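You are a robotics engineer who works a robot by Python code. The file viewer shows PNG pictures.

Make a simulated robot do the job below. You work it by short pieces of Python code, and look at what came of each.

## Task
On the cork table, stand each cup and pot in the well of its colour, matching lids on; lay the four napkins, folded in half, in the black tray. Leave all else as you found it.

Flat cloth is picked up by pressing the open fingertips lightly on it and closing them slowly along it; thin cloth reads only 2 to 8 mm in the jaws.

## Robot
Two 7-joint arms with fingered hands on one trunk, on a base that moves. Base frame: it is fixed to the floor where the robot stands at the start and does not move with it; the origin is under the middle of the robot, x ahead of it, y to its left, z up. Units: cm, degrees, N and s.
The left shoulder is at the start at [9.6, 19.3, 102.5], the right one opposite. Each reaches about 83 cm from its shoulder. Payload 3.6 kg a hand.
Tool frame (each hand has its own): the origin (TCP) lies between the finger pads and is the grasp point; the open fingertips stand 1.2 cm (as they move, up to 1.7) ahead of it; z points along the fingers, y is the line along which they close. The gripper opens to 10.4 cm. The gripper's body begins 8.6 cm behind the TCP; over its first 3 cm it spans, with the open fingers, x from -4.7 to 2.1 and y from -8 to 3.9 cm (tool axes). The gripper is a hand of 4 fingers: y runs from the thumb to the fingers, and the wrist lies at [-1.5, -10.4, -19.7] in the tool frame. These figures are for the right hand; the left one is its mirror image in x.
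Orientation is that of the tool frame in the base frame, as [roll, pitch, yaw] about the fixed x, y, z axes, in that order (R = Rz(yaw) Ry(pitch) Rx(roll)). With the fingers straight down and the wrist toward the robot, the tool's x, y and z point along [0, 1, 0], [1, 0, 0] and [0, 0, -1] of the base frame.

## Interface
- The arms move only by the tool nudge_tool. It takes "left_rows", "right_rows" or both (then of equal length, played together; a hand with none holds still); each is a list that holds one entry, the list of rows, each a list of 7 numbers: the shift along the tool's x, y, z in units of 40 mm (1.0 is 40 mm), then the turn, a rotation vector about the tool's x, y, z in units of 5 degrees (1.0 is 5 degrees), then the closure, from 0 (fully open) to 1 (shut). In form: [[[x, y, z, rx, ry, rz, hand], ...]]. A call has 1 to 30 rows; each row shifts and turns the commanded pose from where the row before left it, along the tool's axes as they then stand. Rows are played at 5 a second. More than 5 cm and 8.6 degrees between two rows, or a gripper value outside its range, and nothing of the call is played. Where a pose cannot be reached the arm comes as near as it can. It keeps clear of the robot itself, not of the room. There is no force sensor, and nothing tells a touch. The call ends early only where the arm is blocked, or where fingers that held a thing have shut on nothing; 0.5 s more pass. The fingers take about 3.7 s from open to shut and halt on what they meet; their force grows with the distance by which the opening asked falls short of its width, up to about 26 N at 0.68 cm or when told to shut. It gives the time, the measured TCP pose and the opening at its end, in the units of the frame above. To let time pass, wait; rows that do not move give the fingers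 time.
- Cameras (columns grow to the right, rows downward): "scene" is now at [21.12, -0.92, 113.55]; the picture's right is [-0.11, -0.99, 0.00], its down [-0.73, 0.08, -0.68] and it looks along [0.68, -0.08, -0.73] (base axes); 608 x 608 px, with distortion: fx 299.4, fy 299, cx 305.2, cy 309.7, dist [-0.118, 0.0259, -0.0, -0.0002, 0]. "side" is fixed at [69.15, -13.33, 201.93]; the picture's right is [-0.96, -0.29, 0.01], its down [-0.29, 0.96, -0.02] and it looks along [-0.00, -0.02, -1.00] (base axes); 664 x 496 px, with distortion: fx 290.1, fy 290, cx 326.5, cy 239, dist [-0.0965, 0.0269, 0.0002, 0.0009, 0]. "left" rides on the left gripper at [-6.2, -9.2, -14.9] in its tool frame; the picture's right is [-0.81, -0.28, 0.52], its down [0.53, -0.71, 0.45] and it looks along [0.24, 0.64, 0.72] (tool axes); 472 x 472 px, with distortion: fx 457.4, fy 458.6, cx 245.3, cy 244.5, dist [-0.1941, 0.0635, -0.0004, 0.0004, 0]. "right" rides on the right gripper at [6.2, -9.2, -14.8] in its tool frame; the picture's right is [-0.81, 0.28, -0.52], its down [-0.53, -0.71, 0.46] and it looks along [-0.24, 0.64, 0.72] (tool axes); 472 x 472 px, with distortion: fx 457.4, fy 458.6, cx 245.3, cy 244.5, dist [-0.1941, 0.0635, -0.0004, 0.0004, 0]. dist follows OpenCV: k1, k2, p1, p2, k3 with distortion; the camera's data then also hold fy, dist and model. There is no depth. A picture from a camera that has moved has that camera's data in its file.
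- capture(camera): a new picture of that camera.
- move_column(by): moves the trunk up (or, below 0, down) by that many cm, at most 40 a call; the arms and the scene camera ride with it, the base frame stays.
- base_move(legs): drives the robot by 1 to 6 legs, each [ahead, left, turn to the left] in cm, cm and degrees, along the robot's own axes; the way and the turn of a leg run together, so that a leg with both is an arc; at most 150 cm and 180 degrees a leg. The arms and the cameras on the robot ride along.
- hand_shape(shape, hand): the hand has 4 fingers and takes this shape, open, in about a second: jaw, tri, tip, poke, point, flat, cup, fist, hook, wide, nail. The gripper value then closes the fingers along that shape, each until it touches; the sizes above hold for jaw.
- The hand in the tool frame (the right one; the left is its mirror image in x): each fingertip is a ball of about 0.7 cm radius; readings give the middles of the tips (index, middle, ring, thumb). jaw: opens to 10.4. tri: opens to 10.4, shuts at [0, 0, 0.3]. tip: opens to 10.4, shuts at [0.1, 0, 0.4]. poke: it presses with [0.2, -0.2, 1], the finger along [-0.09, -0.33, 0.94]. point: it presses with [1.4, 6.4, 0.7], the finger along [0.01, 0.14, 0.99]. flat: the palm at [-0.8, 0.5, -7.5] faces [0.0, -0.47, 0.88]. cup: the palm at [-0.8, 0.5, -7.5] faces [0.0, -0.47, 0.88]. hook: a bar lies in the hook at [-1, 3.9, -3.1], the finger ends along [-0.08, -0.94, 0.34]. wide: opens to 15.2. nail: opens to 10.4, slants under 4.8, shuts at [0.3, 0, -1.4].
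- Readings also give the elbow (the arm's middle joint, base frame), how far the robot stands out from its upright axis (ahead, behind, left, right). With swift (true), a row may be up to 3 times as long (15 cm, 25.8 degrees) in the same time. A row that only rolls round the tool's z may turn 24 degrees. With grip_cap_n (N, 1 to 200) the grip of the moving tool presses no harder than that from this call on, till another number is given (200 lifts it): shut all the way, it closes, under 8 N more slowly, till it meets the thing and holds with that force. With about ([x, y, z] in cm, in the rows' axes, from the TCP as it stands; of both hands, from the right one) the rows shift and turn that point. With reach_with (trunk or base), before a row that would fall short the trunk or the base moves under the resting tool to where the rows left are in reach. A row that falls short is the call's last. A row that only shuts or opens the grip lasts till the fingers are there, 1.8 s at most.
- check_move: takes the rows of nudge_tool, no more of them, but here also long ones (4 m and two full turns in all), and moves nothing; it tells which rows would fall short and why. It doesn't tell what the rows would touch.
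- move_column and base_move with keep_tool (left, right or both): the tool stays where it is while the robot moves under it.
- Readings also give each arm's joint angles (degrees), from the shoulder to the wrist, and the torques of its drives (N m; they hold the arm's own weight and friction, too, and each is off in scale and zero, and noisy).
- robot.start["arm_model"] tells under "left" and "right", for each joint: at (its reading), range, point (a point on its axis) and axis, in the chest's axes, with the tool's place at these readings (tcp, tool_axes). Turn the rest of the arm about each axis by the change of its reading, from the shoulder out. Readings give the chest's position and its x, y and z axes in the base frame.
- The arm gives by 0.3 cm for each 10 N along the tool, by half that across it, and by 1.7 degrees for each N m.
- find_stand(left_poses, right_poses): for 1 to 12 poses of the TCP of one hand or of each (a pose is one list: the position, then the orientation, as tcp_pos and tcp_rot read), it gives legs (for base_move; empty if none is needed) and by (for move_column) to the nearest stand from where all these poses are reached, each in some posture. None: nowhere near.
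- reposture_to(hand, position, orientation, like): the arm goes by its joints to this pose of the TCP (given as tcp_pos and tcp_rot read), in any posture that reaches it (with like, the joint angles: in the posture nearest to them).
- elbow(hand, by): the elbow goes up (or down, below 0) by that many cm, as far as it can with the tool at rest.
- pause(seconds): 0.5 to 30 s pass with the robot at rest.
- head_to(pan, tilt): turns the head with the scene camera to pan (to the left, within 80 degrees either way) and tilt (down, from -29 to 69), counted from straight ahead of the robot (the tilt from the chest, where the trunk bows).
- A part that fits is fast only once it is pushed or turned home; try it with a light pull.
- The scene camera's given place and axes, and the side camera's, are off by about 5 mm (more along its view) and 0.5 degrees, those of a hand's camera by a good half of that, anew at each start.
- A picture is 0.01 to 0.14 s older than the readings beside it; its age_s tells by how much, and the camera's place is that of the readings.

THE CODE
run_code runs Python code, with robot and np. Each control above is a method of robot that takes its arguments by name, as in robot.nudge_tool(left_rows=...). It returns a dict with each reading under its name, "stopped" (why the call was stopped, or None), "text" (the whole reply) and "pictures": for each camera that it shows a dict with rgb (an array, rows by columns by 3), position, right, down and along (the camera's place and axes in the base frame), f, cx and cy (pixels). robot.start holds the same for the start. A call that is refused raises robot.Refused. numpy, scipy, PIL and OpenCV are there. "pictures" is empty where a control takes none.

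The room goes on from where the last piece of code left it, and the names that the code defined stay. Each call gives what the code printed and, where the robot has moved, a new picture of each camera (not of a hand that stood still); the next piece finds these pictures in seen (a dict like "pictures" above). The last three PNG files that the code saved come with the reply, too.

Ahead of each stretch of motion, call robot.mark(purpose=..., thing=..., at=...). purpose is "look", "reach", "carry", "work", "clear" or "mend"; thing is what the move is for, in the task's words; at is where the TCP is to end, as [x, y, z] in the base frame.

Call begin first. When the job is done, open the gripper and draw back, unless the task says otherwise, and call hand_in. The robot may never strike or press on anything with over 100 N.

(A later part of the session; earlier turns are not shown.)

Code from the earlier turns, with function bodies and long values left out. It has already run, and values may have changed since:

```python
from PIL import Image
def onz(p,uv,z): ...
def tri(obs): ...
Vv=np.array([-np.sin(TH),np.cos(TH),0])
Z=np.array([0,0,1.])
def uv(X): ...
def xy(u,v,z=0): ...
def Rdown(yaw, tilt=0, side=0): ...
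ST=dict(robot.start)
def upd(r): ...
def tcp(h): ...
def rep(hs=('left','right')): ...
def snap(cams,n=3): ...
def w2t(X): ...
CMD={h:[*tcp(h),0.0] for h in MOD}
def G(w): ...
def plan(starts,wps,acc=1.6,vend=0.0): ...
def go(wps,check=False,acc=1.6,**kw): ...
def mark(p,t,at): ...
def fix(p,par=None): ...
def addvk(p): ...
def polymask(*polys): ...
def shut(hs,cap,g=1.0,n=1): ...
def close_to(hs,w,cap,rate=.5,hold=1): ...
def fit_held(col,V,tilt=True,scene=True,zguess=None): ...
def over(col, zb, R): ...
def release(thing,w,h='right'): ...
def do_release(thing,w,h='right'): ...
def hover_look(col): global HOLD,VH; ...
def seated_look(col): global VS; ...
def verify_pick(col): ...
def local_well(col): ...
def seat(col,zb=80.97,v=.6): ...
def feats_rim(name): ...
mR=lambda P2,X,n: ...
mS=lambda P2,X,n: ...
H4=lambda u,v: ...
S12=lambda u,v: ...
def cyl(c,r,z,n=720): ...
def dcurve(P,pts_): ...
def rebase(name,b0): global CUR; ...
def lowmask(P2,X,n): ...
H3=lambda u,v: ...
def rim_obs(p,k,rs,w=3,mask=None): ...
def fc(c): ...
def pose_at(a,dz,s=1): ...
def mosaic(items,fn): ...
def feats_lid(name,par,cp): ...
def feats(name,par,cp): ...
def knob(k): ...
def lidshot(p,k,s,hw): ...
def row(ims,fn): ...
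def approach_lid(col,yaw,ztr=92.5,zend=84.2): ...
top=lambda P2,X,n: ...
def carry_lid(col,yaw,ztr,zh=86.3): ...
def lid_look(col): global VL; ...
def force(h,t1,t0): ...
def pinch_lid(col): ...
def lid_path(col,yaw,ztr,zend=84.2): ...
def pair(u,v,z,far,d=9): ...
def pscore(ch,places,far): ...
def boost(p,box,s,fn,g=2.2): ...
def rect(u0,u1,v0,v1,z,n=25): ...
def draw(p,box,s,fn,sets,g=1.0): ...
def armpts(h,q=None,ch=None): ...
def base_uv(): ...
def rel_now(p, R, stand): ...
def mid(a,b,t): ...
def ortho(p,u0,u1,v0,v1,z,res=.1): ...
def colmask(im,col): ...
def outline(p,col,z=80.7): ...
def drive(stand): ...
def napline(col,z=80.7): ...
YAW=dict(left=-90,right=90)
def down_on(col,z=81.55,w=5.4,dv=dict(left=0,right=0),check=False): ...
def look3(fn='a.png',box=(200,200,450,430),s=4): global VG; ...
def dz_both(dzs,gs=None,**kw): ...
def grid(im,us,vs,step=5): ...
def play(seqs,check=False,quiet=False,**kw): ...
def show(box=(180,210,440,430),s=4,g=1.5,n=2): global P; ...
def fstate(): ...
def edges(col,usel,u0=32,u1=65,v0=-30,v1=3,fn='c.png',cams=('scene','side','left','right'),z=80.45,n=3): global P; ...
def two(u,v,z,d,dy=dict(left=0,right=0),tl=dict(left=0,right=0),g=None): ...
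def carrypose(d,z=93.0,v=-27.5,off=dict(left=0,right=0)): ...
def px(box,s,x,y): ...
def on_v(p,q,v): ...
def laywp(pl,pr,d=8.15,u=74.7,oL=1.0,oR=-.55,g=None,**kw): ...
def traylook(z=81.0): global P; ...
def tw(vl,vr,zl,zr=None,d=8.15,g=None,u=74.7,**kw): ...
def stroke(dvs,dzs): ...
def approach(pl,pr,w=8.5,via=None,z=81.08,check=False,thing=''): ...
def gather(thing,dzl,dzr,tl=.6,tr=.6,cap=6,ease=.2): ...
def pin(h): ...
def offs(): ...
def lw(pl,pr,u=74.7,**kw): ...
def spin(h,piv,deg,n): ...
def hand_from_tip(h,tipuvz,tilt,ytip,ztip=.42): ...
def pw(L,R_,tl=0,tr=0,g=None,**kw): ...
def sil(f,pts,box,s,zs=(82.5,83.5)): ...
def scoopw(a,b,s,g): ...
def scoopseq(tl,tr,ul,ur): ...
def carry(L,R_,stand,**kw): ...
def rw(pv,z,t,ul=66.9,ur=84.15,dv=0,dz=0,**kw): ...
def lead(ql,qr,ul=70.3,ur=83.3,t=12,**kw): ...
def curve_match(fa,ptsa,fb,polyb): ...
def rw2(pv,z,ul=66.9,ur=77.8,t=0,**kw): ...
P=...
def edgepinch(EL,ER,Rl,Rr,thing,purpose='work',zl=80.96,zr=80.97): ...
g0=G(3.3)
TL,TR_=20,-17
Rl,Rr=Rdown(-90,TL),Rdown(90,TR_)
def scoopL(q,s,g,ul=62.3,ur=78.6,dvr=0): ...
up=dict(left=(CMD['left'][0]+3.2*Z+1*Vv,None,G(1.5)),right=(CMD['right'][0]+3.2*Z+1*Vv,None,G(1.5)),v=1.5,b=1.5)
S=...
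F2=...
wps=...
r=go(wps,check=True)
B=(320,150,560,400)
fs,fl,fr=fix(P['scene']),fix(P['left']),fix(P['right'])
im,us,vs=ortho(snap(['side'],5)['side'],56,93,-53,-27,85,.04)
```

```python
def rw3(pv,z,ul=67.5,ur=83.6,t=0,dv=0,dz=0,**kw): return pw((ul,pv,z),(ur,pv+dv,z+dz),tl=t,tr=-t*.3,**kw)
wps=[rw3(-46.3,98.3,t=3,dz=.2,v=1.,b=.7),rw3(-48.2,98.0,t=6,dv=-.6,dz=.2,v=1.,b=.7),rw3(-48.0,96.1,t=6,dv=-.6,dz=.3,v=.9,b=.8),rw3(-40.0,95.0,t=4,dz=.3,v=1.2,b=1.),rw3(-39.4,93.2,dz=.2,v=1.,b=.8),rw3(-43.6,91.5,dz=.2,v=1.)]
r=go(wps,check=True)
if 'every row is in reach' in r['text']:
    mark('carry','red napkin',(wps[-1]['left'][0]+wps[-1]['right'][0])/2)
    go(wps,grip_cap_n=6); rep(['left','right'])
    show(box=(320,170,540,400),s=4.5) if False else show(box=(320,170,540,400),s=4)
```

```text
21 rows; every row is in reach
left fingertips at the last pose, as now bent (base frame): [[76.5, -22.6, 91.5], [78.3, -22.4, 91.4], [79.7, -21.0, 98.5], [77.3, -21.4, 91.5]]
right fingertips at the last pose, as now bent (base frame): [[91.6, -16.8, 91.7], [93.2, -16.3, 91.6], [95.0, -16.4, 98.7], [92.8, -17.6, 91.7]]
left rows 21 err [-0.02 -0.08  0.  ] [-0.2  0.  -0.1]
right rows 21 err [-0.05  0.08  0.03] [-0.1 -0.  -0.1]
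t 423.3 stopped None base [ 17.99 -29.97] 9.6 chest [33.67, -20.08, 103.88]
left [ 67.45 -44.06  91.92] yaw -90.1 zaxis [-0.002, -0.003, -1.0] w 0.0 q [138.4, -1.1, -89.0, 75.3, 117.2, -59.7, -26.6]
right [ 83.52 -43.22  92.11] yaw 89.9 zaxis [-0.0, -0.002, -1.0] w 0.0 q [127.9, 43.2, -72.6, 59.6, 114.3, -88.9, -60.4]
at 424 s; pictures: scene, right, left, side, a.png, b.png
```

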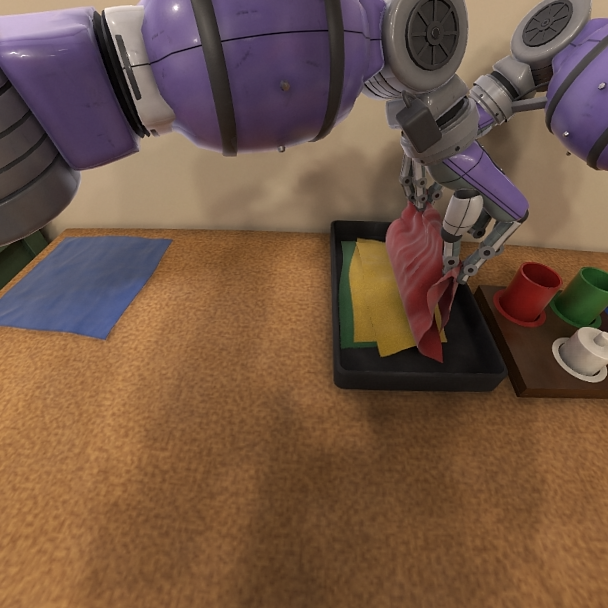

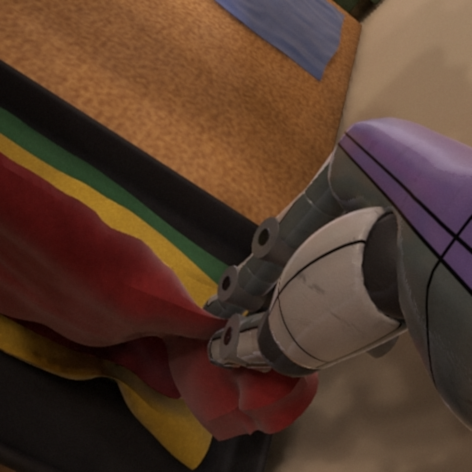

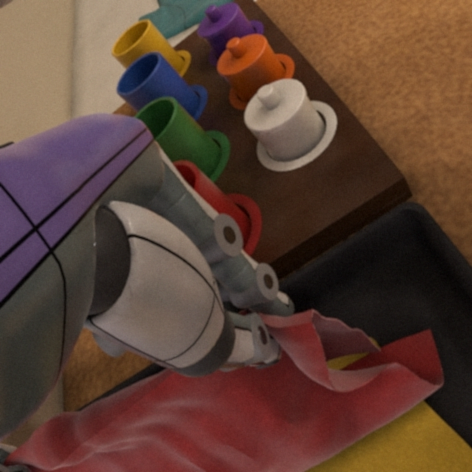

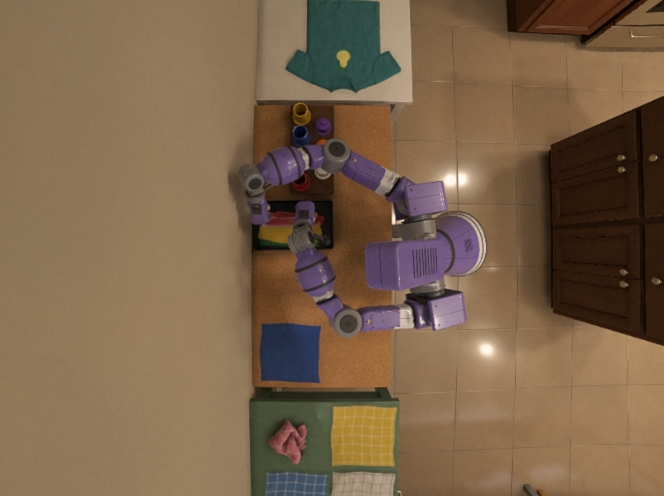

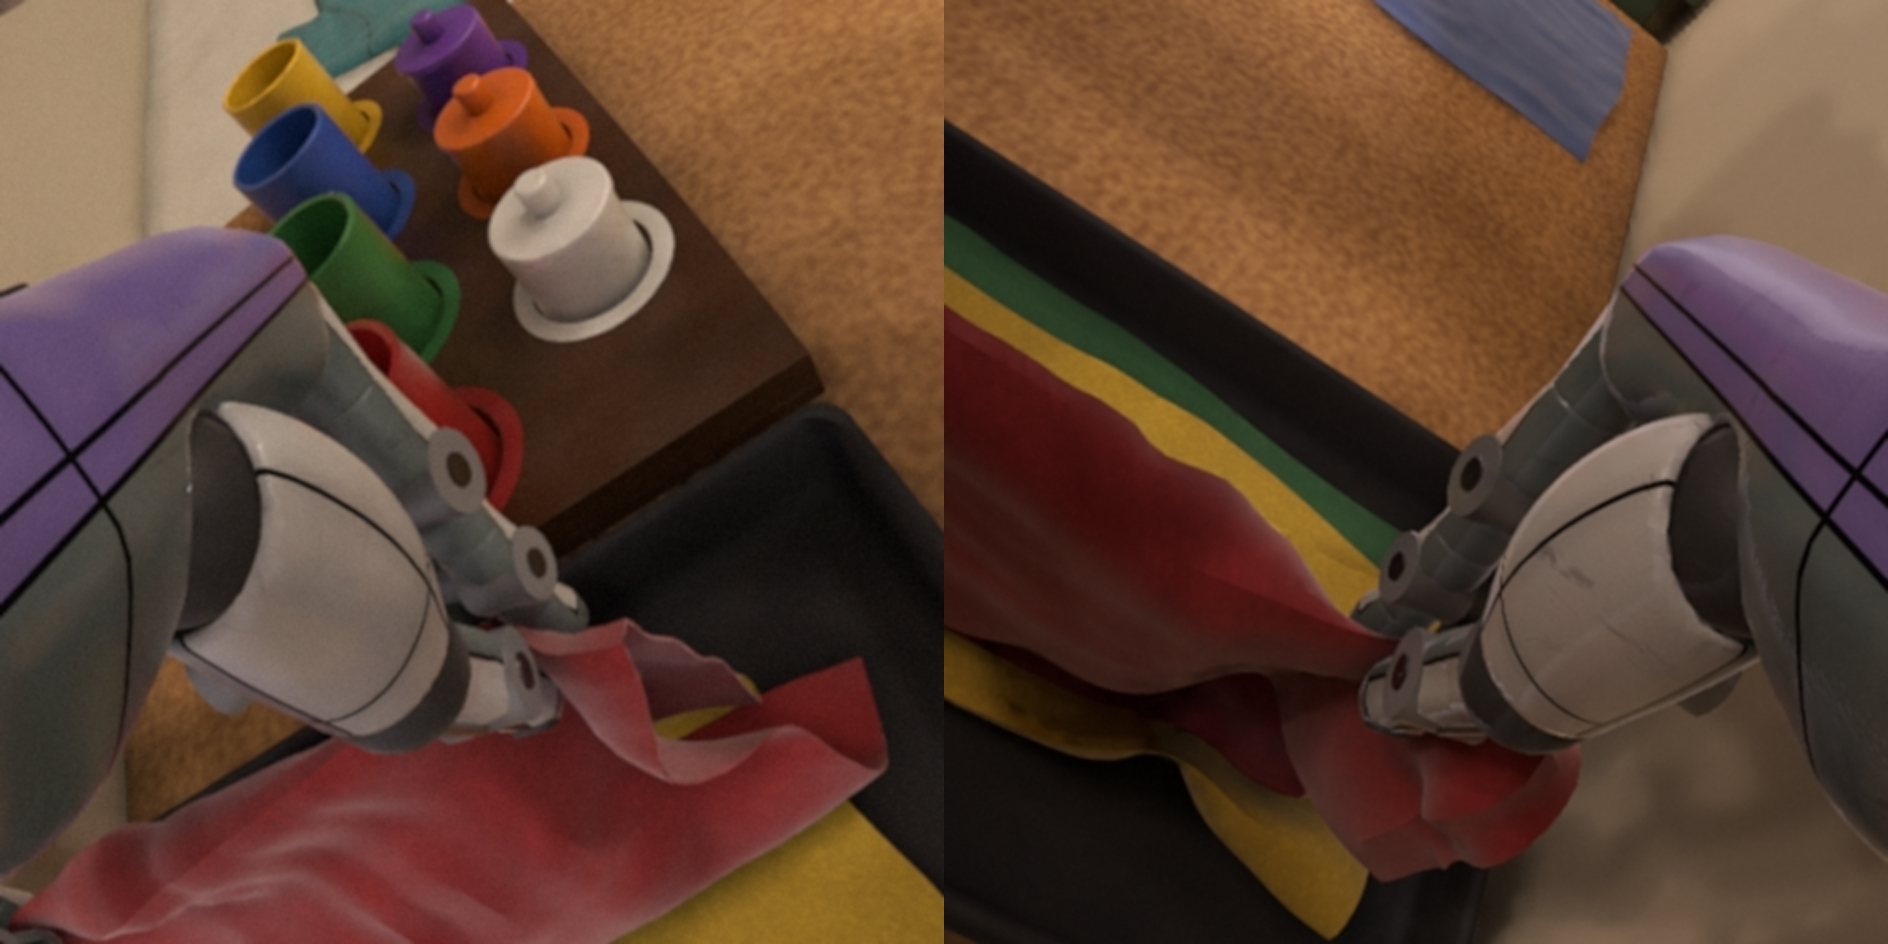

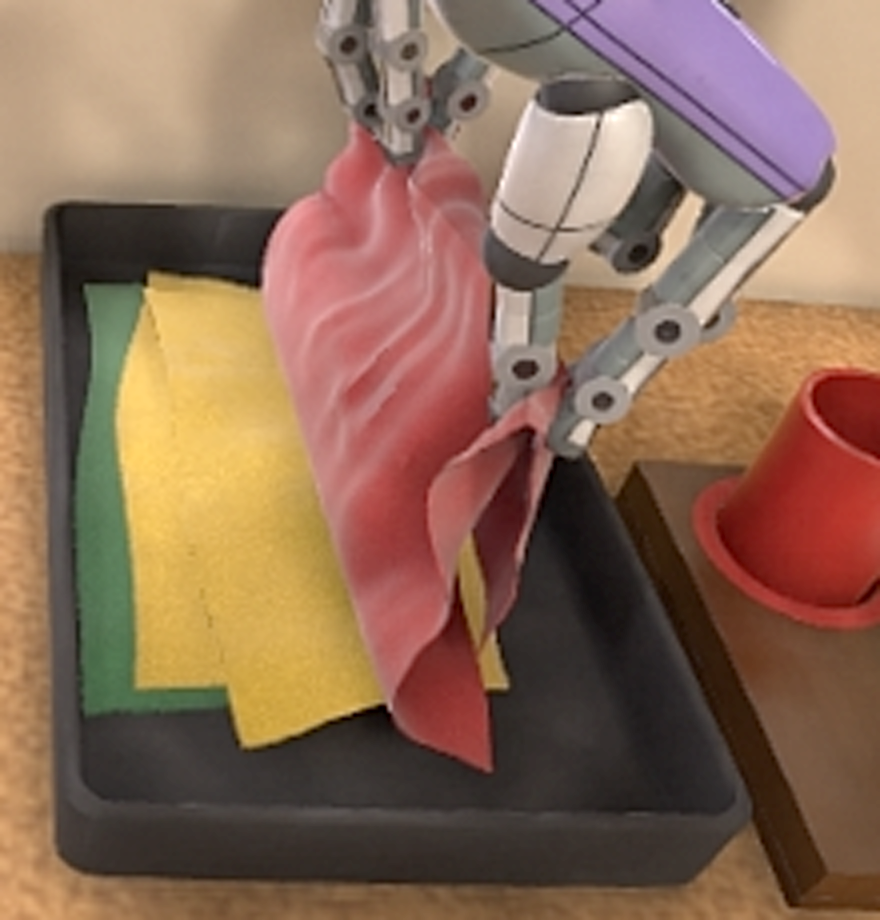

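```python
B=(320,170,540,400); fs,fl,fr=fix(P['scene']),fix(P['left']),fix(P['right'])
for n,a,b in [('long near corner',(491,771),(861,659)),('short near corner',(481,650),(760,702)),('bulge',(392,708),(886,765))]:
    X,e=tri([(fs,px(B,4,*a)),(fl,px((0,0),2,*b))]); print(n,uv(X).round(2),e)
print('long edge near'); 
for q in [(478,660),(458,580)]: print([uv(onz(fs,px(B,4,*q),z)[0]).round(1) for z in (82.3,83)])
print('long edge far')
for q in [(1010,648),(1100,695),(1165,715),(1240,765),(1300,797)]: print([uv(onz(fr,px((0,0),2,q[0]-944,q[1]),z)[0]).round(1) for z in (82.8,83.8)])
print('short edge')
for q in [(950,635),(1050,660),(1140,692),(1260,675),(1290,740),(1330,830),(1385,880),(1480,868),(1570,790)]: print([uv(onz(fr,px((0,0),2,q[0]-944,q[1]),z)[0]).round(1) for z in (84,86,90)])
P3=snap(['side','right'],5)
im,us,vs=ortho(P3['side'],56,93,-53,-27,85,.04); Image.fromarray(grid((255*np.clip(im/255*1.7,0,1)**.9).astype(np.uint8),us,vs)).save('c.png'); boost(P3['right'],(0,200,380,472),4,'a.png',2.6)
```

```text
long near corner [ 61.79 -44.22  81.59] [array([-0.2,  0. ]), array([-0.1, -0.3])]
short near corner [ 64.5  -43.57  84.3 ] [array([-0.4,  0. ]), array([-0.3, -1. ])]
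bulge [ 62.58 -40.67  83.62] [array([0.7, 0.1]), array([0.5, 1.7])]
long edge near
[array([ 65.7, -44.5,  82.3]), array([ 65.2, -44.1,  83. ])]
[array([ 69.4, -44.7,  82.3]), array([ 68.7, -44.3,  83. ])]
long edge far
[array([ 76.4, -43.9,  82.8]), array([ 76.4, -44.3,  83.8])]
[array([ 79. , -43.8,  82.8]), array([ 79. , -44.2,  83.8])]
[array([ 80.9, -43.4,  82.8]), array([ 80.7, -43.8,  83.8])]
[array([ 83.3, -43.6,  82.8]), array([ 83.1, -44. ,  83.8])]
[array([ 85.3, -43.6,  82.8]), array([ 85. , -44. ,  83.8])]
short edge
[array([ 75. , -44.8,  84. ]), array([ 75.3, -45.5,  86. ]), array([ 75.7, -46.8,  90. ])]
[array([ 77.4, -44.1,  84. ]), array([ 77.5, -44.8,  86. ]), array([ 77.5, -46.3,  90. ])]
[array([ 79.8, -43.6,  84. ]), array([ 79.6, -44.4,  86. ]), array([ 79.2, -45.9,  90. ])]
[array([ 82.5, -41.5,  84. ]), array([ 82.1, -42.5,  86. ]), array([ 81.2, -44.4,  90. ])]
[array([ 84.1, -42.8,  84. ]), array([ 83.5, -43.6,  86. ]), array([ 82.4, -45.3,  90. ])]
[array([ 86.1, -44.5,  84. ]), array([ 85.3, -45.2,  86. ]), array([ 83.8, -46.6,  90. ])]
[array([ 88.1, -45.1,  84. ]), array([ 87.2, -45.7,  86. ]), array([ 85.3, -47. ,  90. ])]
[array([ 90.9, -43.5,  84. ]), array([ 89.7, -44.3,  86. ]), array([ 87.4, -45.9,  90. ])]
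[array([ 93.4, -39.8,  84. ]), array([ 92. , -40.9,  86. ]), array([ 89.2, -43.1,  90. ])]
at 424 s; pictures: c.png, a.png
```

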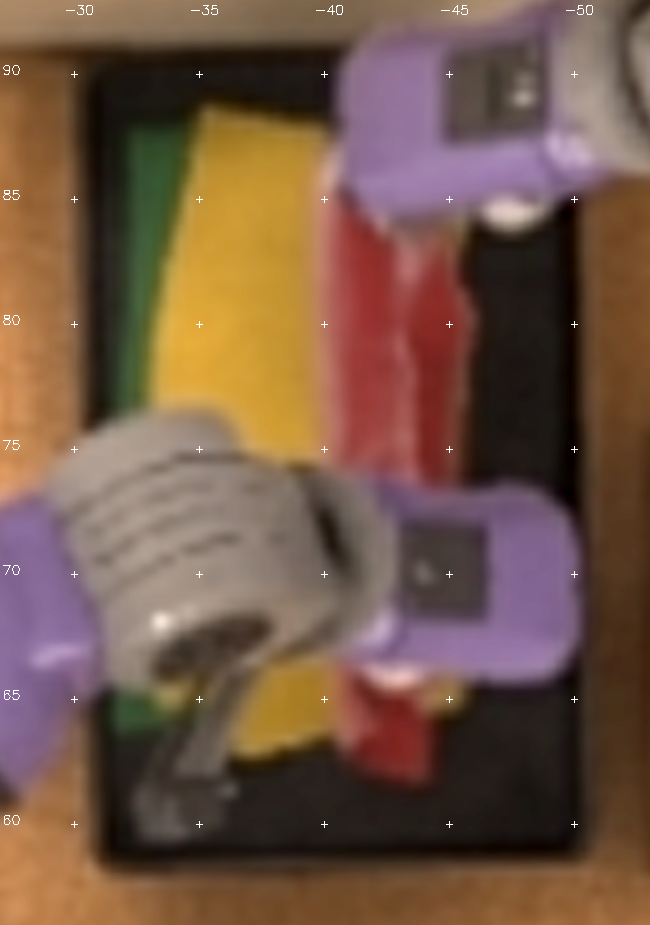

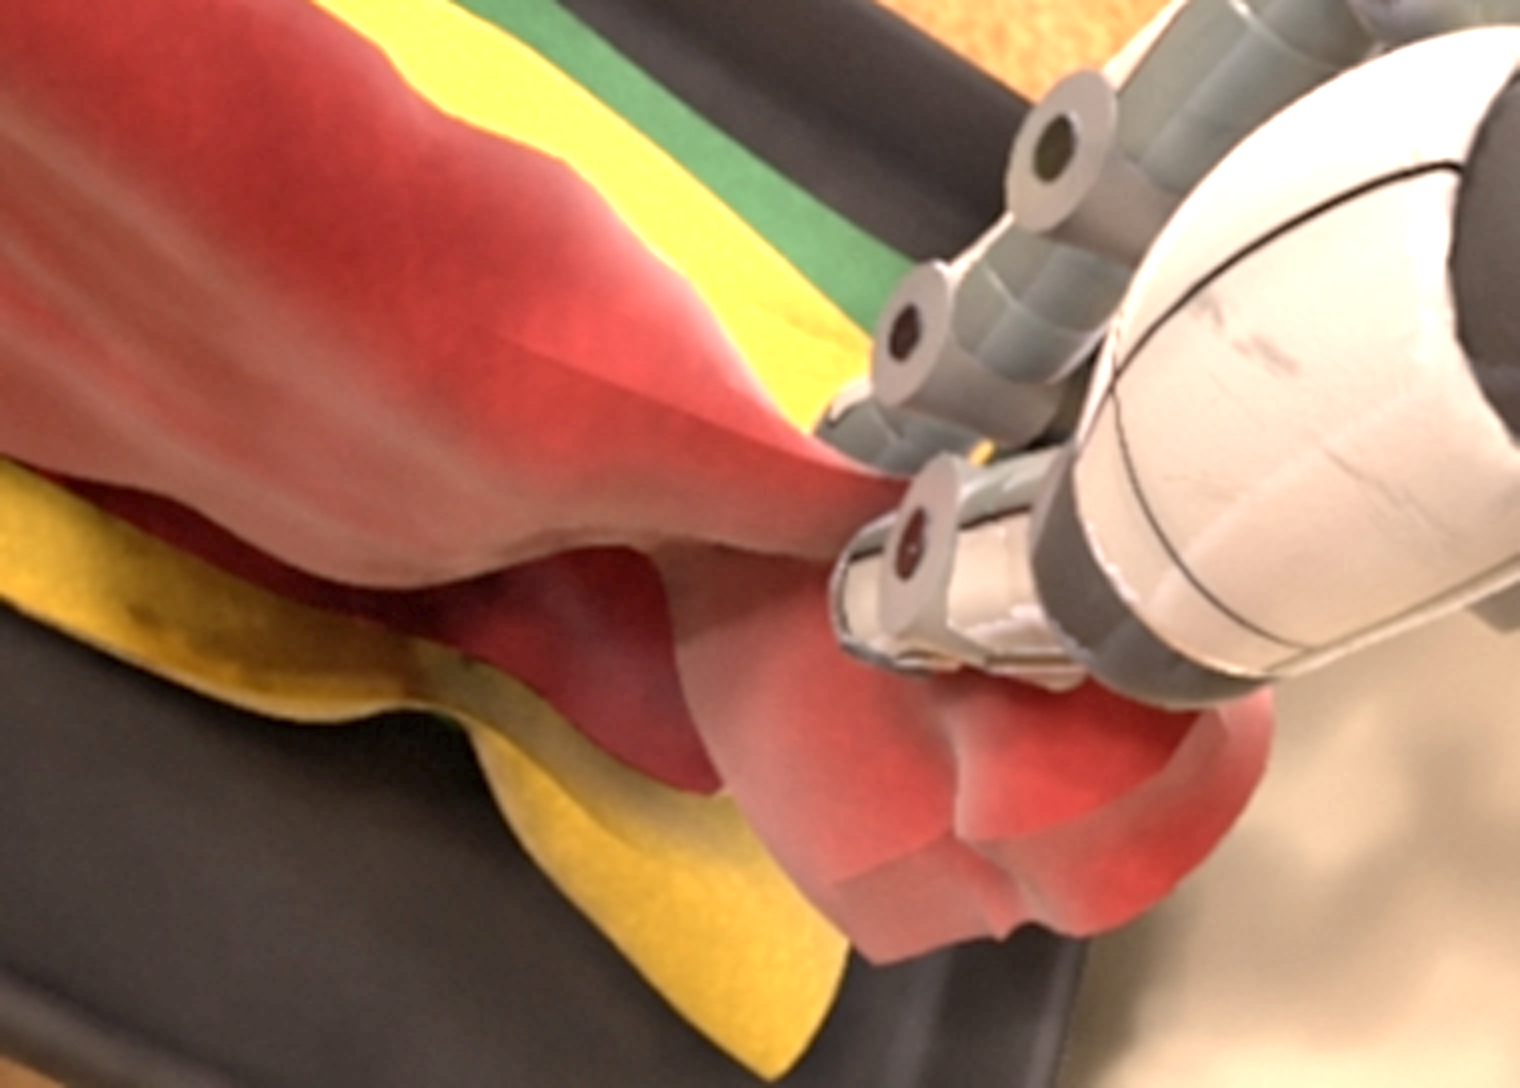

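```python
rep() if callable(rep) else None
```

```text
t 423.3 stopped None base [ 17.99 -29.97] 9.6 chest [33.67, -20.08, 103.88]
left [ 67.45 -44.06  91.92] yaw -90.1 zaxis [-0.002, -0.003, -1.0] w 0.0 q [138.4, -1.1, -89.0, 75.3, 117.2, -59.7, -26.6]
right [ 83.52 -43.22  92.11] yaw 89.9 zaxis [-0.0, -0.002, -1.0] w 0.0 q [127.9, 43.2, -72.6, 59.6, 114.3, -88.9, -60.4]
at 424 s; pictures: none, as the robot has not moved
```

```python
show(box=(300,180,540,420),s=4,g=1.7)
print(pin('left'),pin('right'))
```

```text
[ 67.48 -43.68  91.5 ] [ 83.53 -43.53  91.75]
at 424 s; pictures: a.png, b.png
```

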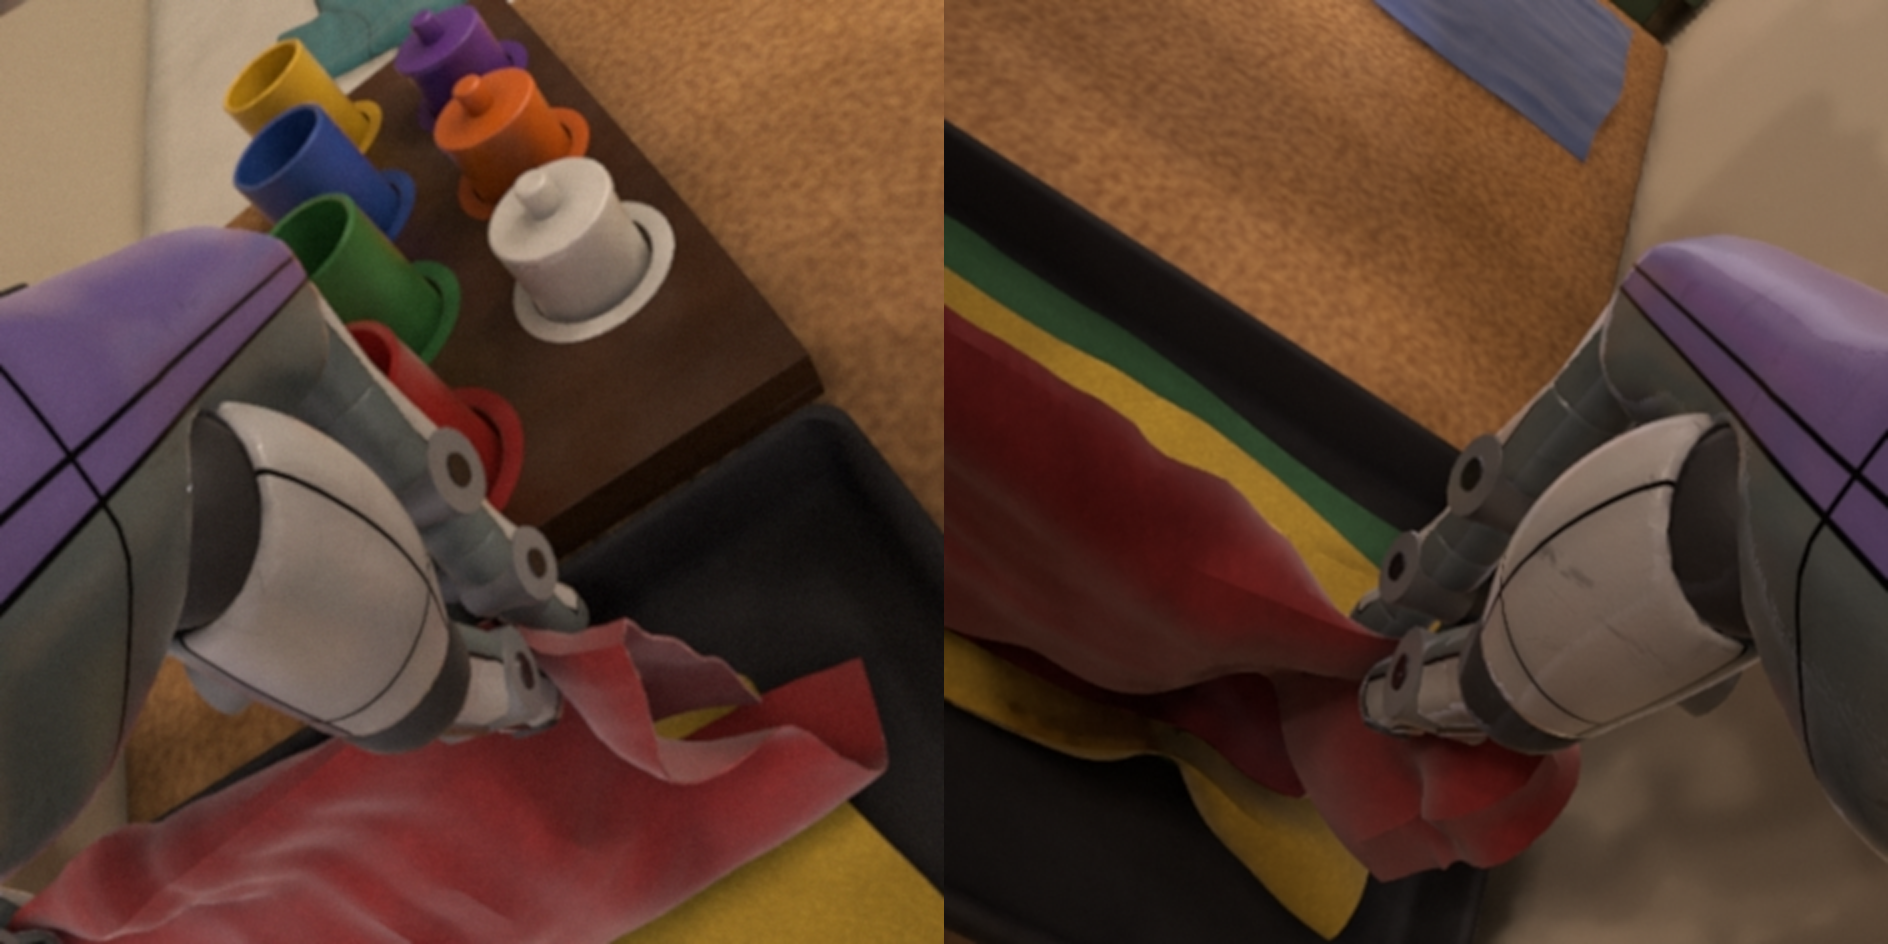

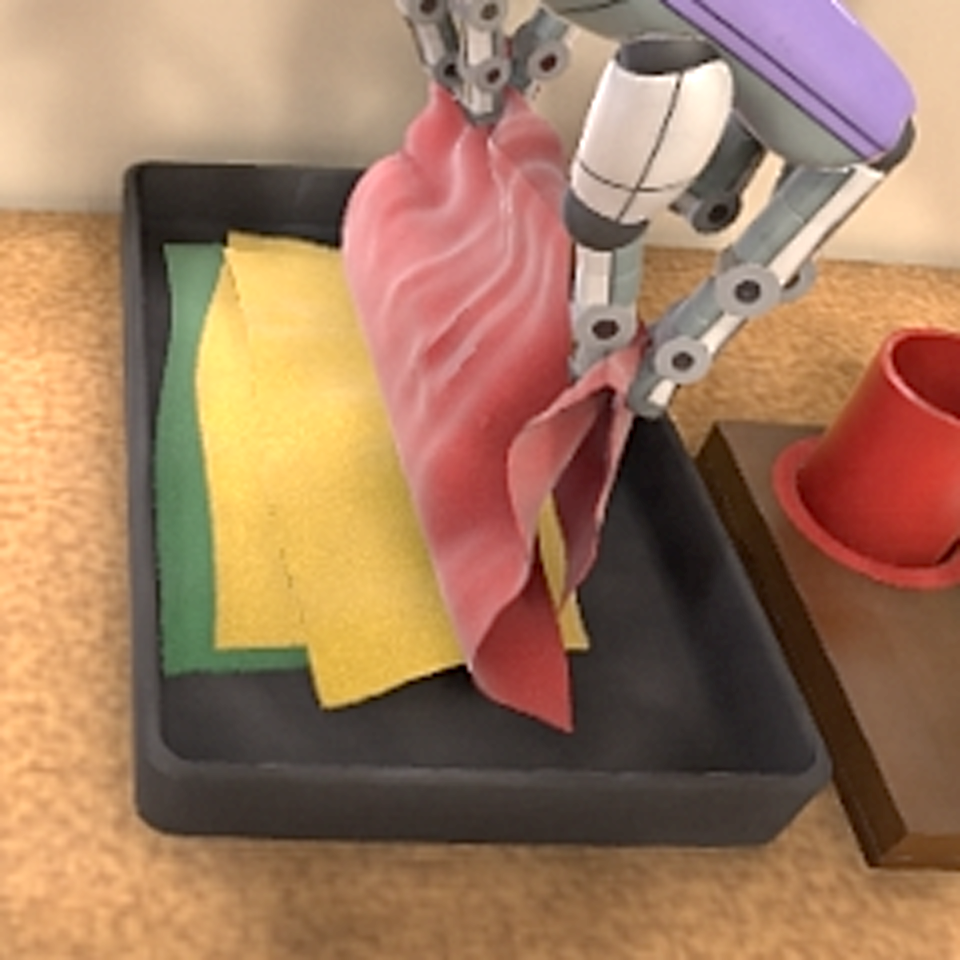

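```python
mark('carry','red napkin',w2t(xy(73.6,-44.2,90.4)))
go([rw3(-44.2,91.4,ul=65.9,ur=82.0,v=1.0,b=.5),rw3(-44.3,90.2,ul=65.6,ur=81.7,dz=.2,v=.7)])
show(box=(300,180,540,420),s=4,g=1.7)
print(pin('left'),pin('right'))
```

```text
left rows 4 err [ 0.01 -0.04  0.03] [-0.3  0.  -0.1]
right rows 4 err [-0.07  0.08 -0.  ] [-0.2 -0.1 -0.1]
[ 65.61 -44.35  90.23] [ 81.61 -44.23  90.42]
at 425 s; pictures: scene, right, left, side, a.png, b.png
```

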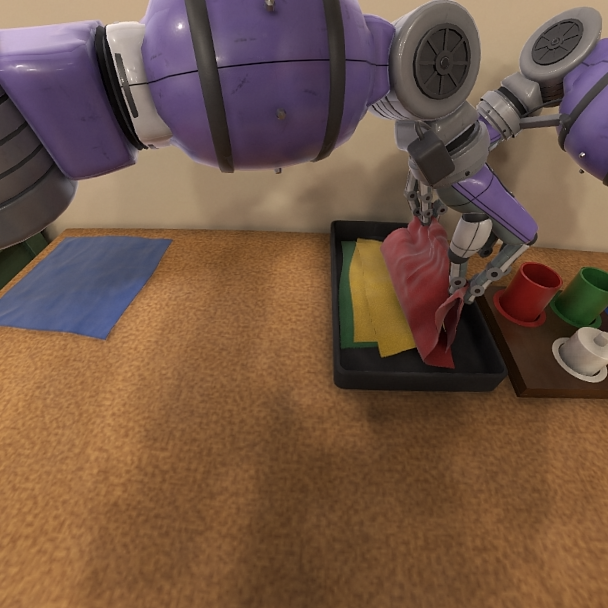

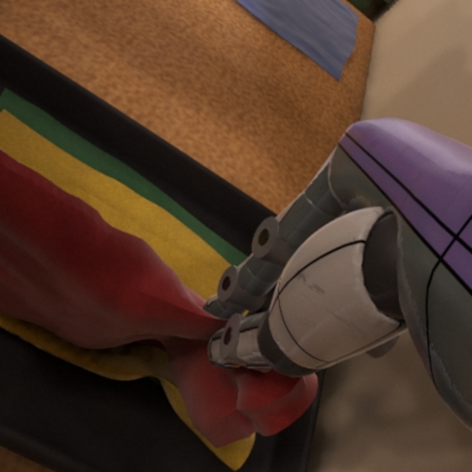

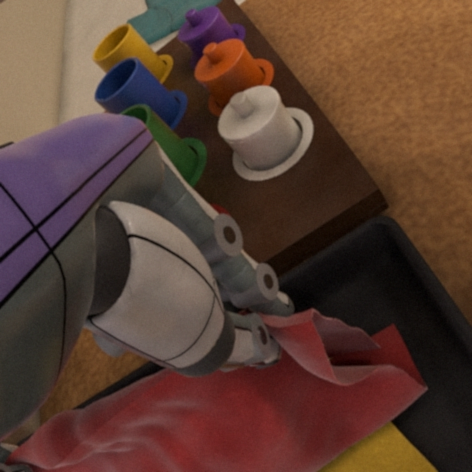

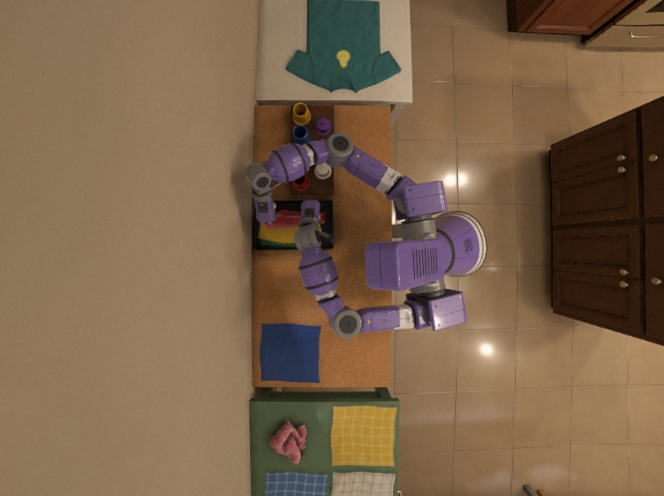

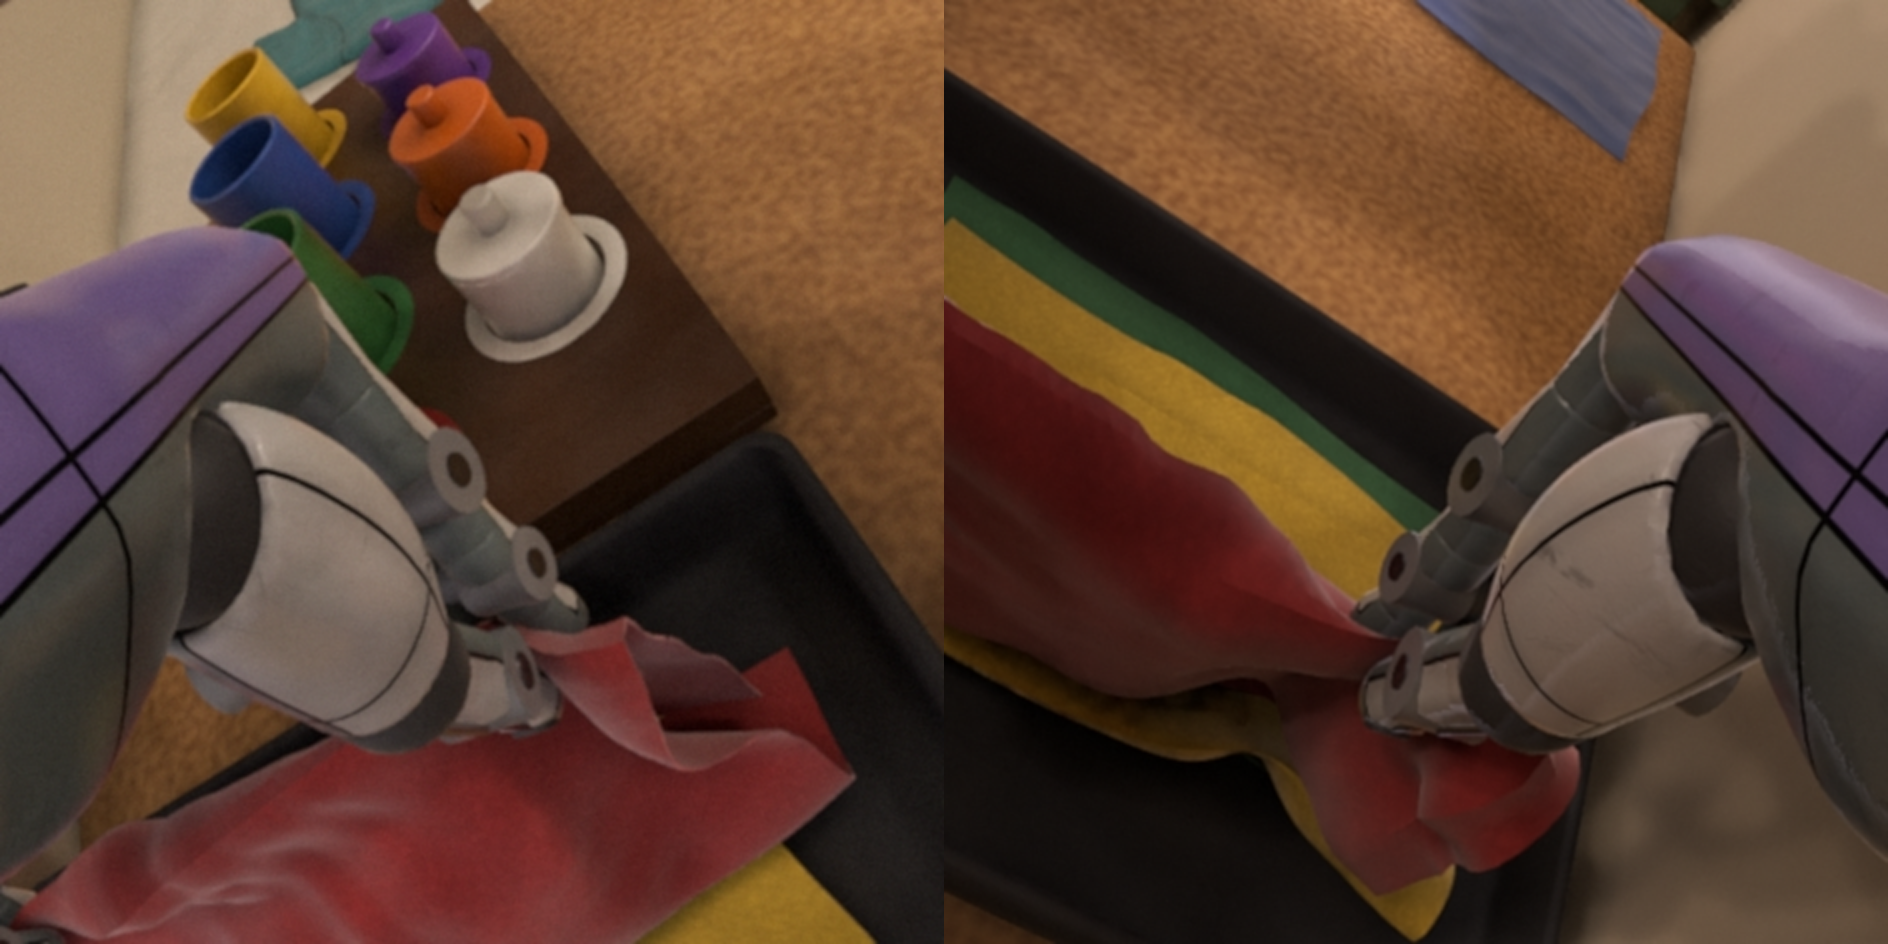

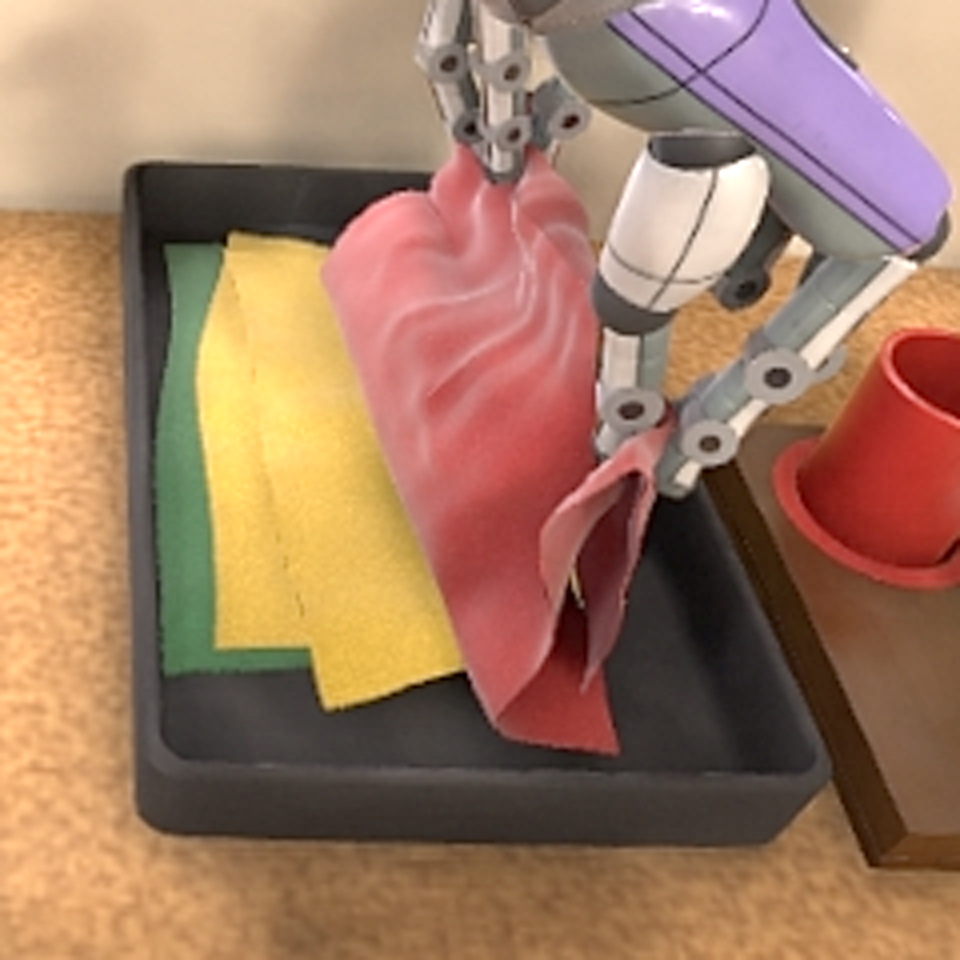

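```python
def T2(sc,lf,cam='left'):
    X,e=tri([(P['scene'],np.array(sc)/4+[300,180]),(P[cam],(np.array(lf)-([944,0] if cam=='right' else 0))/2)]); return uv(X).round(1),e
print('bottom near',T2((618,752),(788,648)))
print('top near',T2((584,692),(760,695)))
print('bottom C',T2((497,724),(854,773)))
print('ridge end',T2((640,470),(628,620)))
for p_,z in (((1378,892),83.5),((1470,872),83.5),((1580,770),85),((1418,940),81.5)):
    print(p_,[uv(onz(P['right'],(np.array(p_)-[944,0])/2,zz)[0]).round(1) for zz in (z-1,z,z+1)])
mosaic([(P['right'],(130,280,360,472),5)],'c.png')
```

```text
bottom near (array([ 61.2, -46.6,  80. ]), [array([-0.2,  0. ]), array([-0.1, -0.3])])
top near (array([ 62.4, -45.1,  81.8]), [array([-0.2,  0. ]), array([-0.2, -0.5])])
bottom C (array([ 61.2, -42. ,  81.5]), [array([0.2, 0. ]), array([0.1, 0.5])])
ridge end (array([ 62.6, -43.3,  91.8]), [array([ 0.6, -0.1]), array([0.7, 1.6])])
(1378, 892) [array([ 85.9, -46. ,  82.5]), array([ 85.5, -46.3,  83.5]), array([ 85. , -46.6,  84.5])]
(1470, 872) [array([ 88.5, -44.3,  82.5]), array([ 88. , -44.7,  83.5]), array([ 87.4, -45. ,  84.5])]
(1580, 770) [array([ 90.5, -40.3,  84. ]), array([ 89.8, -40.9,  85. ]), array([ 89.1, -41.5,  86. ])]
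(1418, 940) [array([ 88.6, -46.2,  80.5]), array([ 88.1, -46.4,  81.5]), array([ 87.5, -46.7,  82.5])]
at 425 s; pictures: c.png
```

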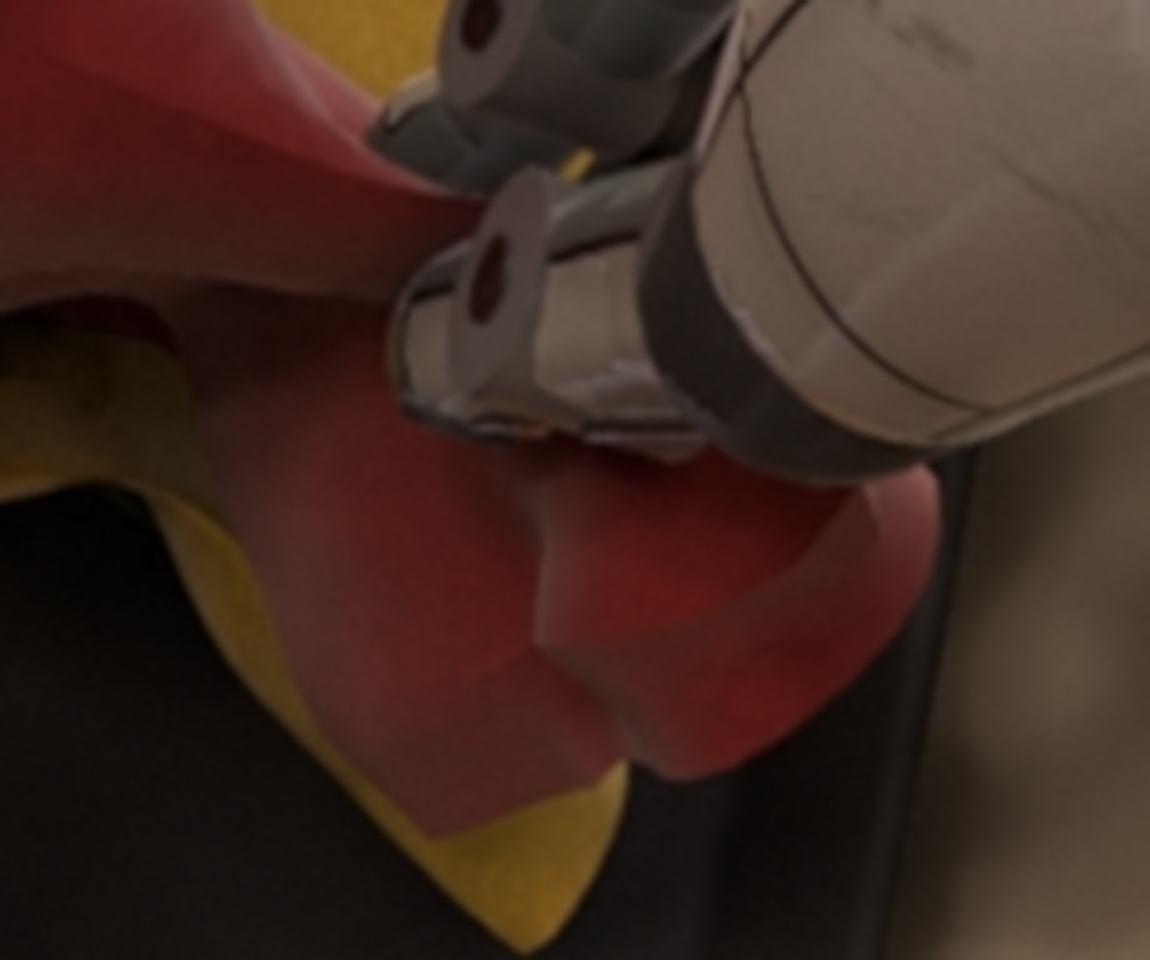

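```python
mark('work','red napkin',w2t(xy(73.6,-41.3,87.8)))
go([rw3(-44.1,89.2,ul=65.6,ur=81.7,dv=.6,dz=.5,v=.7,b=.5),rw3(-42.8,88.4,ul=65.6,ur=81.7,dv=.7,dz=.6,v=.8,b=.5),rw3(-41.3,87.2,ul=65.6,ur=81.7,dv=.7,dz=.7,v=.8)])
show(box=(300,180,540,420),s=4,g=1.7)
print(pin('left'),pin('right'))
```

```text
left rows 6 err [ 0.   -0.07 -0.05] [-0.3  0.  -0.1]
right rows 6 err [-0.05  0.09 -0.05] [-0.2 -0.1 -0.1]
[ 65.6  -41.37  87.15] [ 81.63 -40.51  87.87]
at 427 s; pictures: scene, right, left, side, a.png, b.png
```

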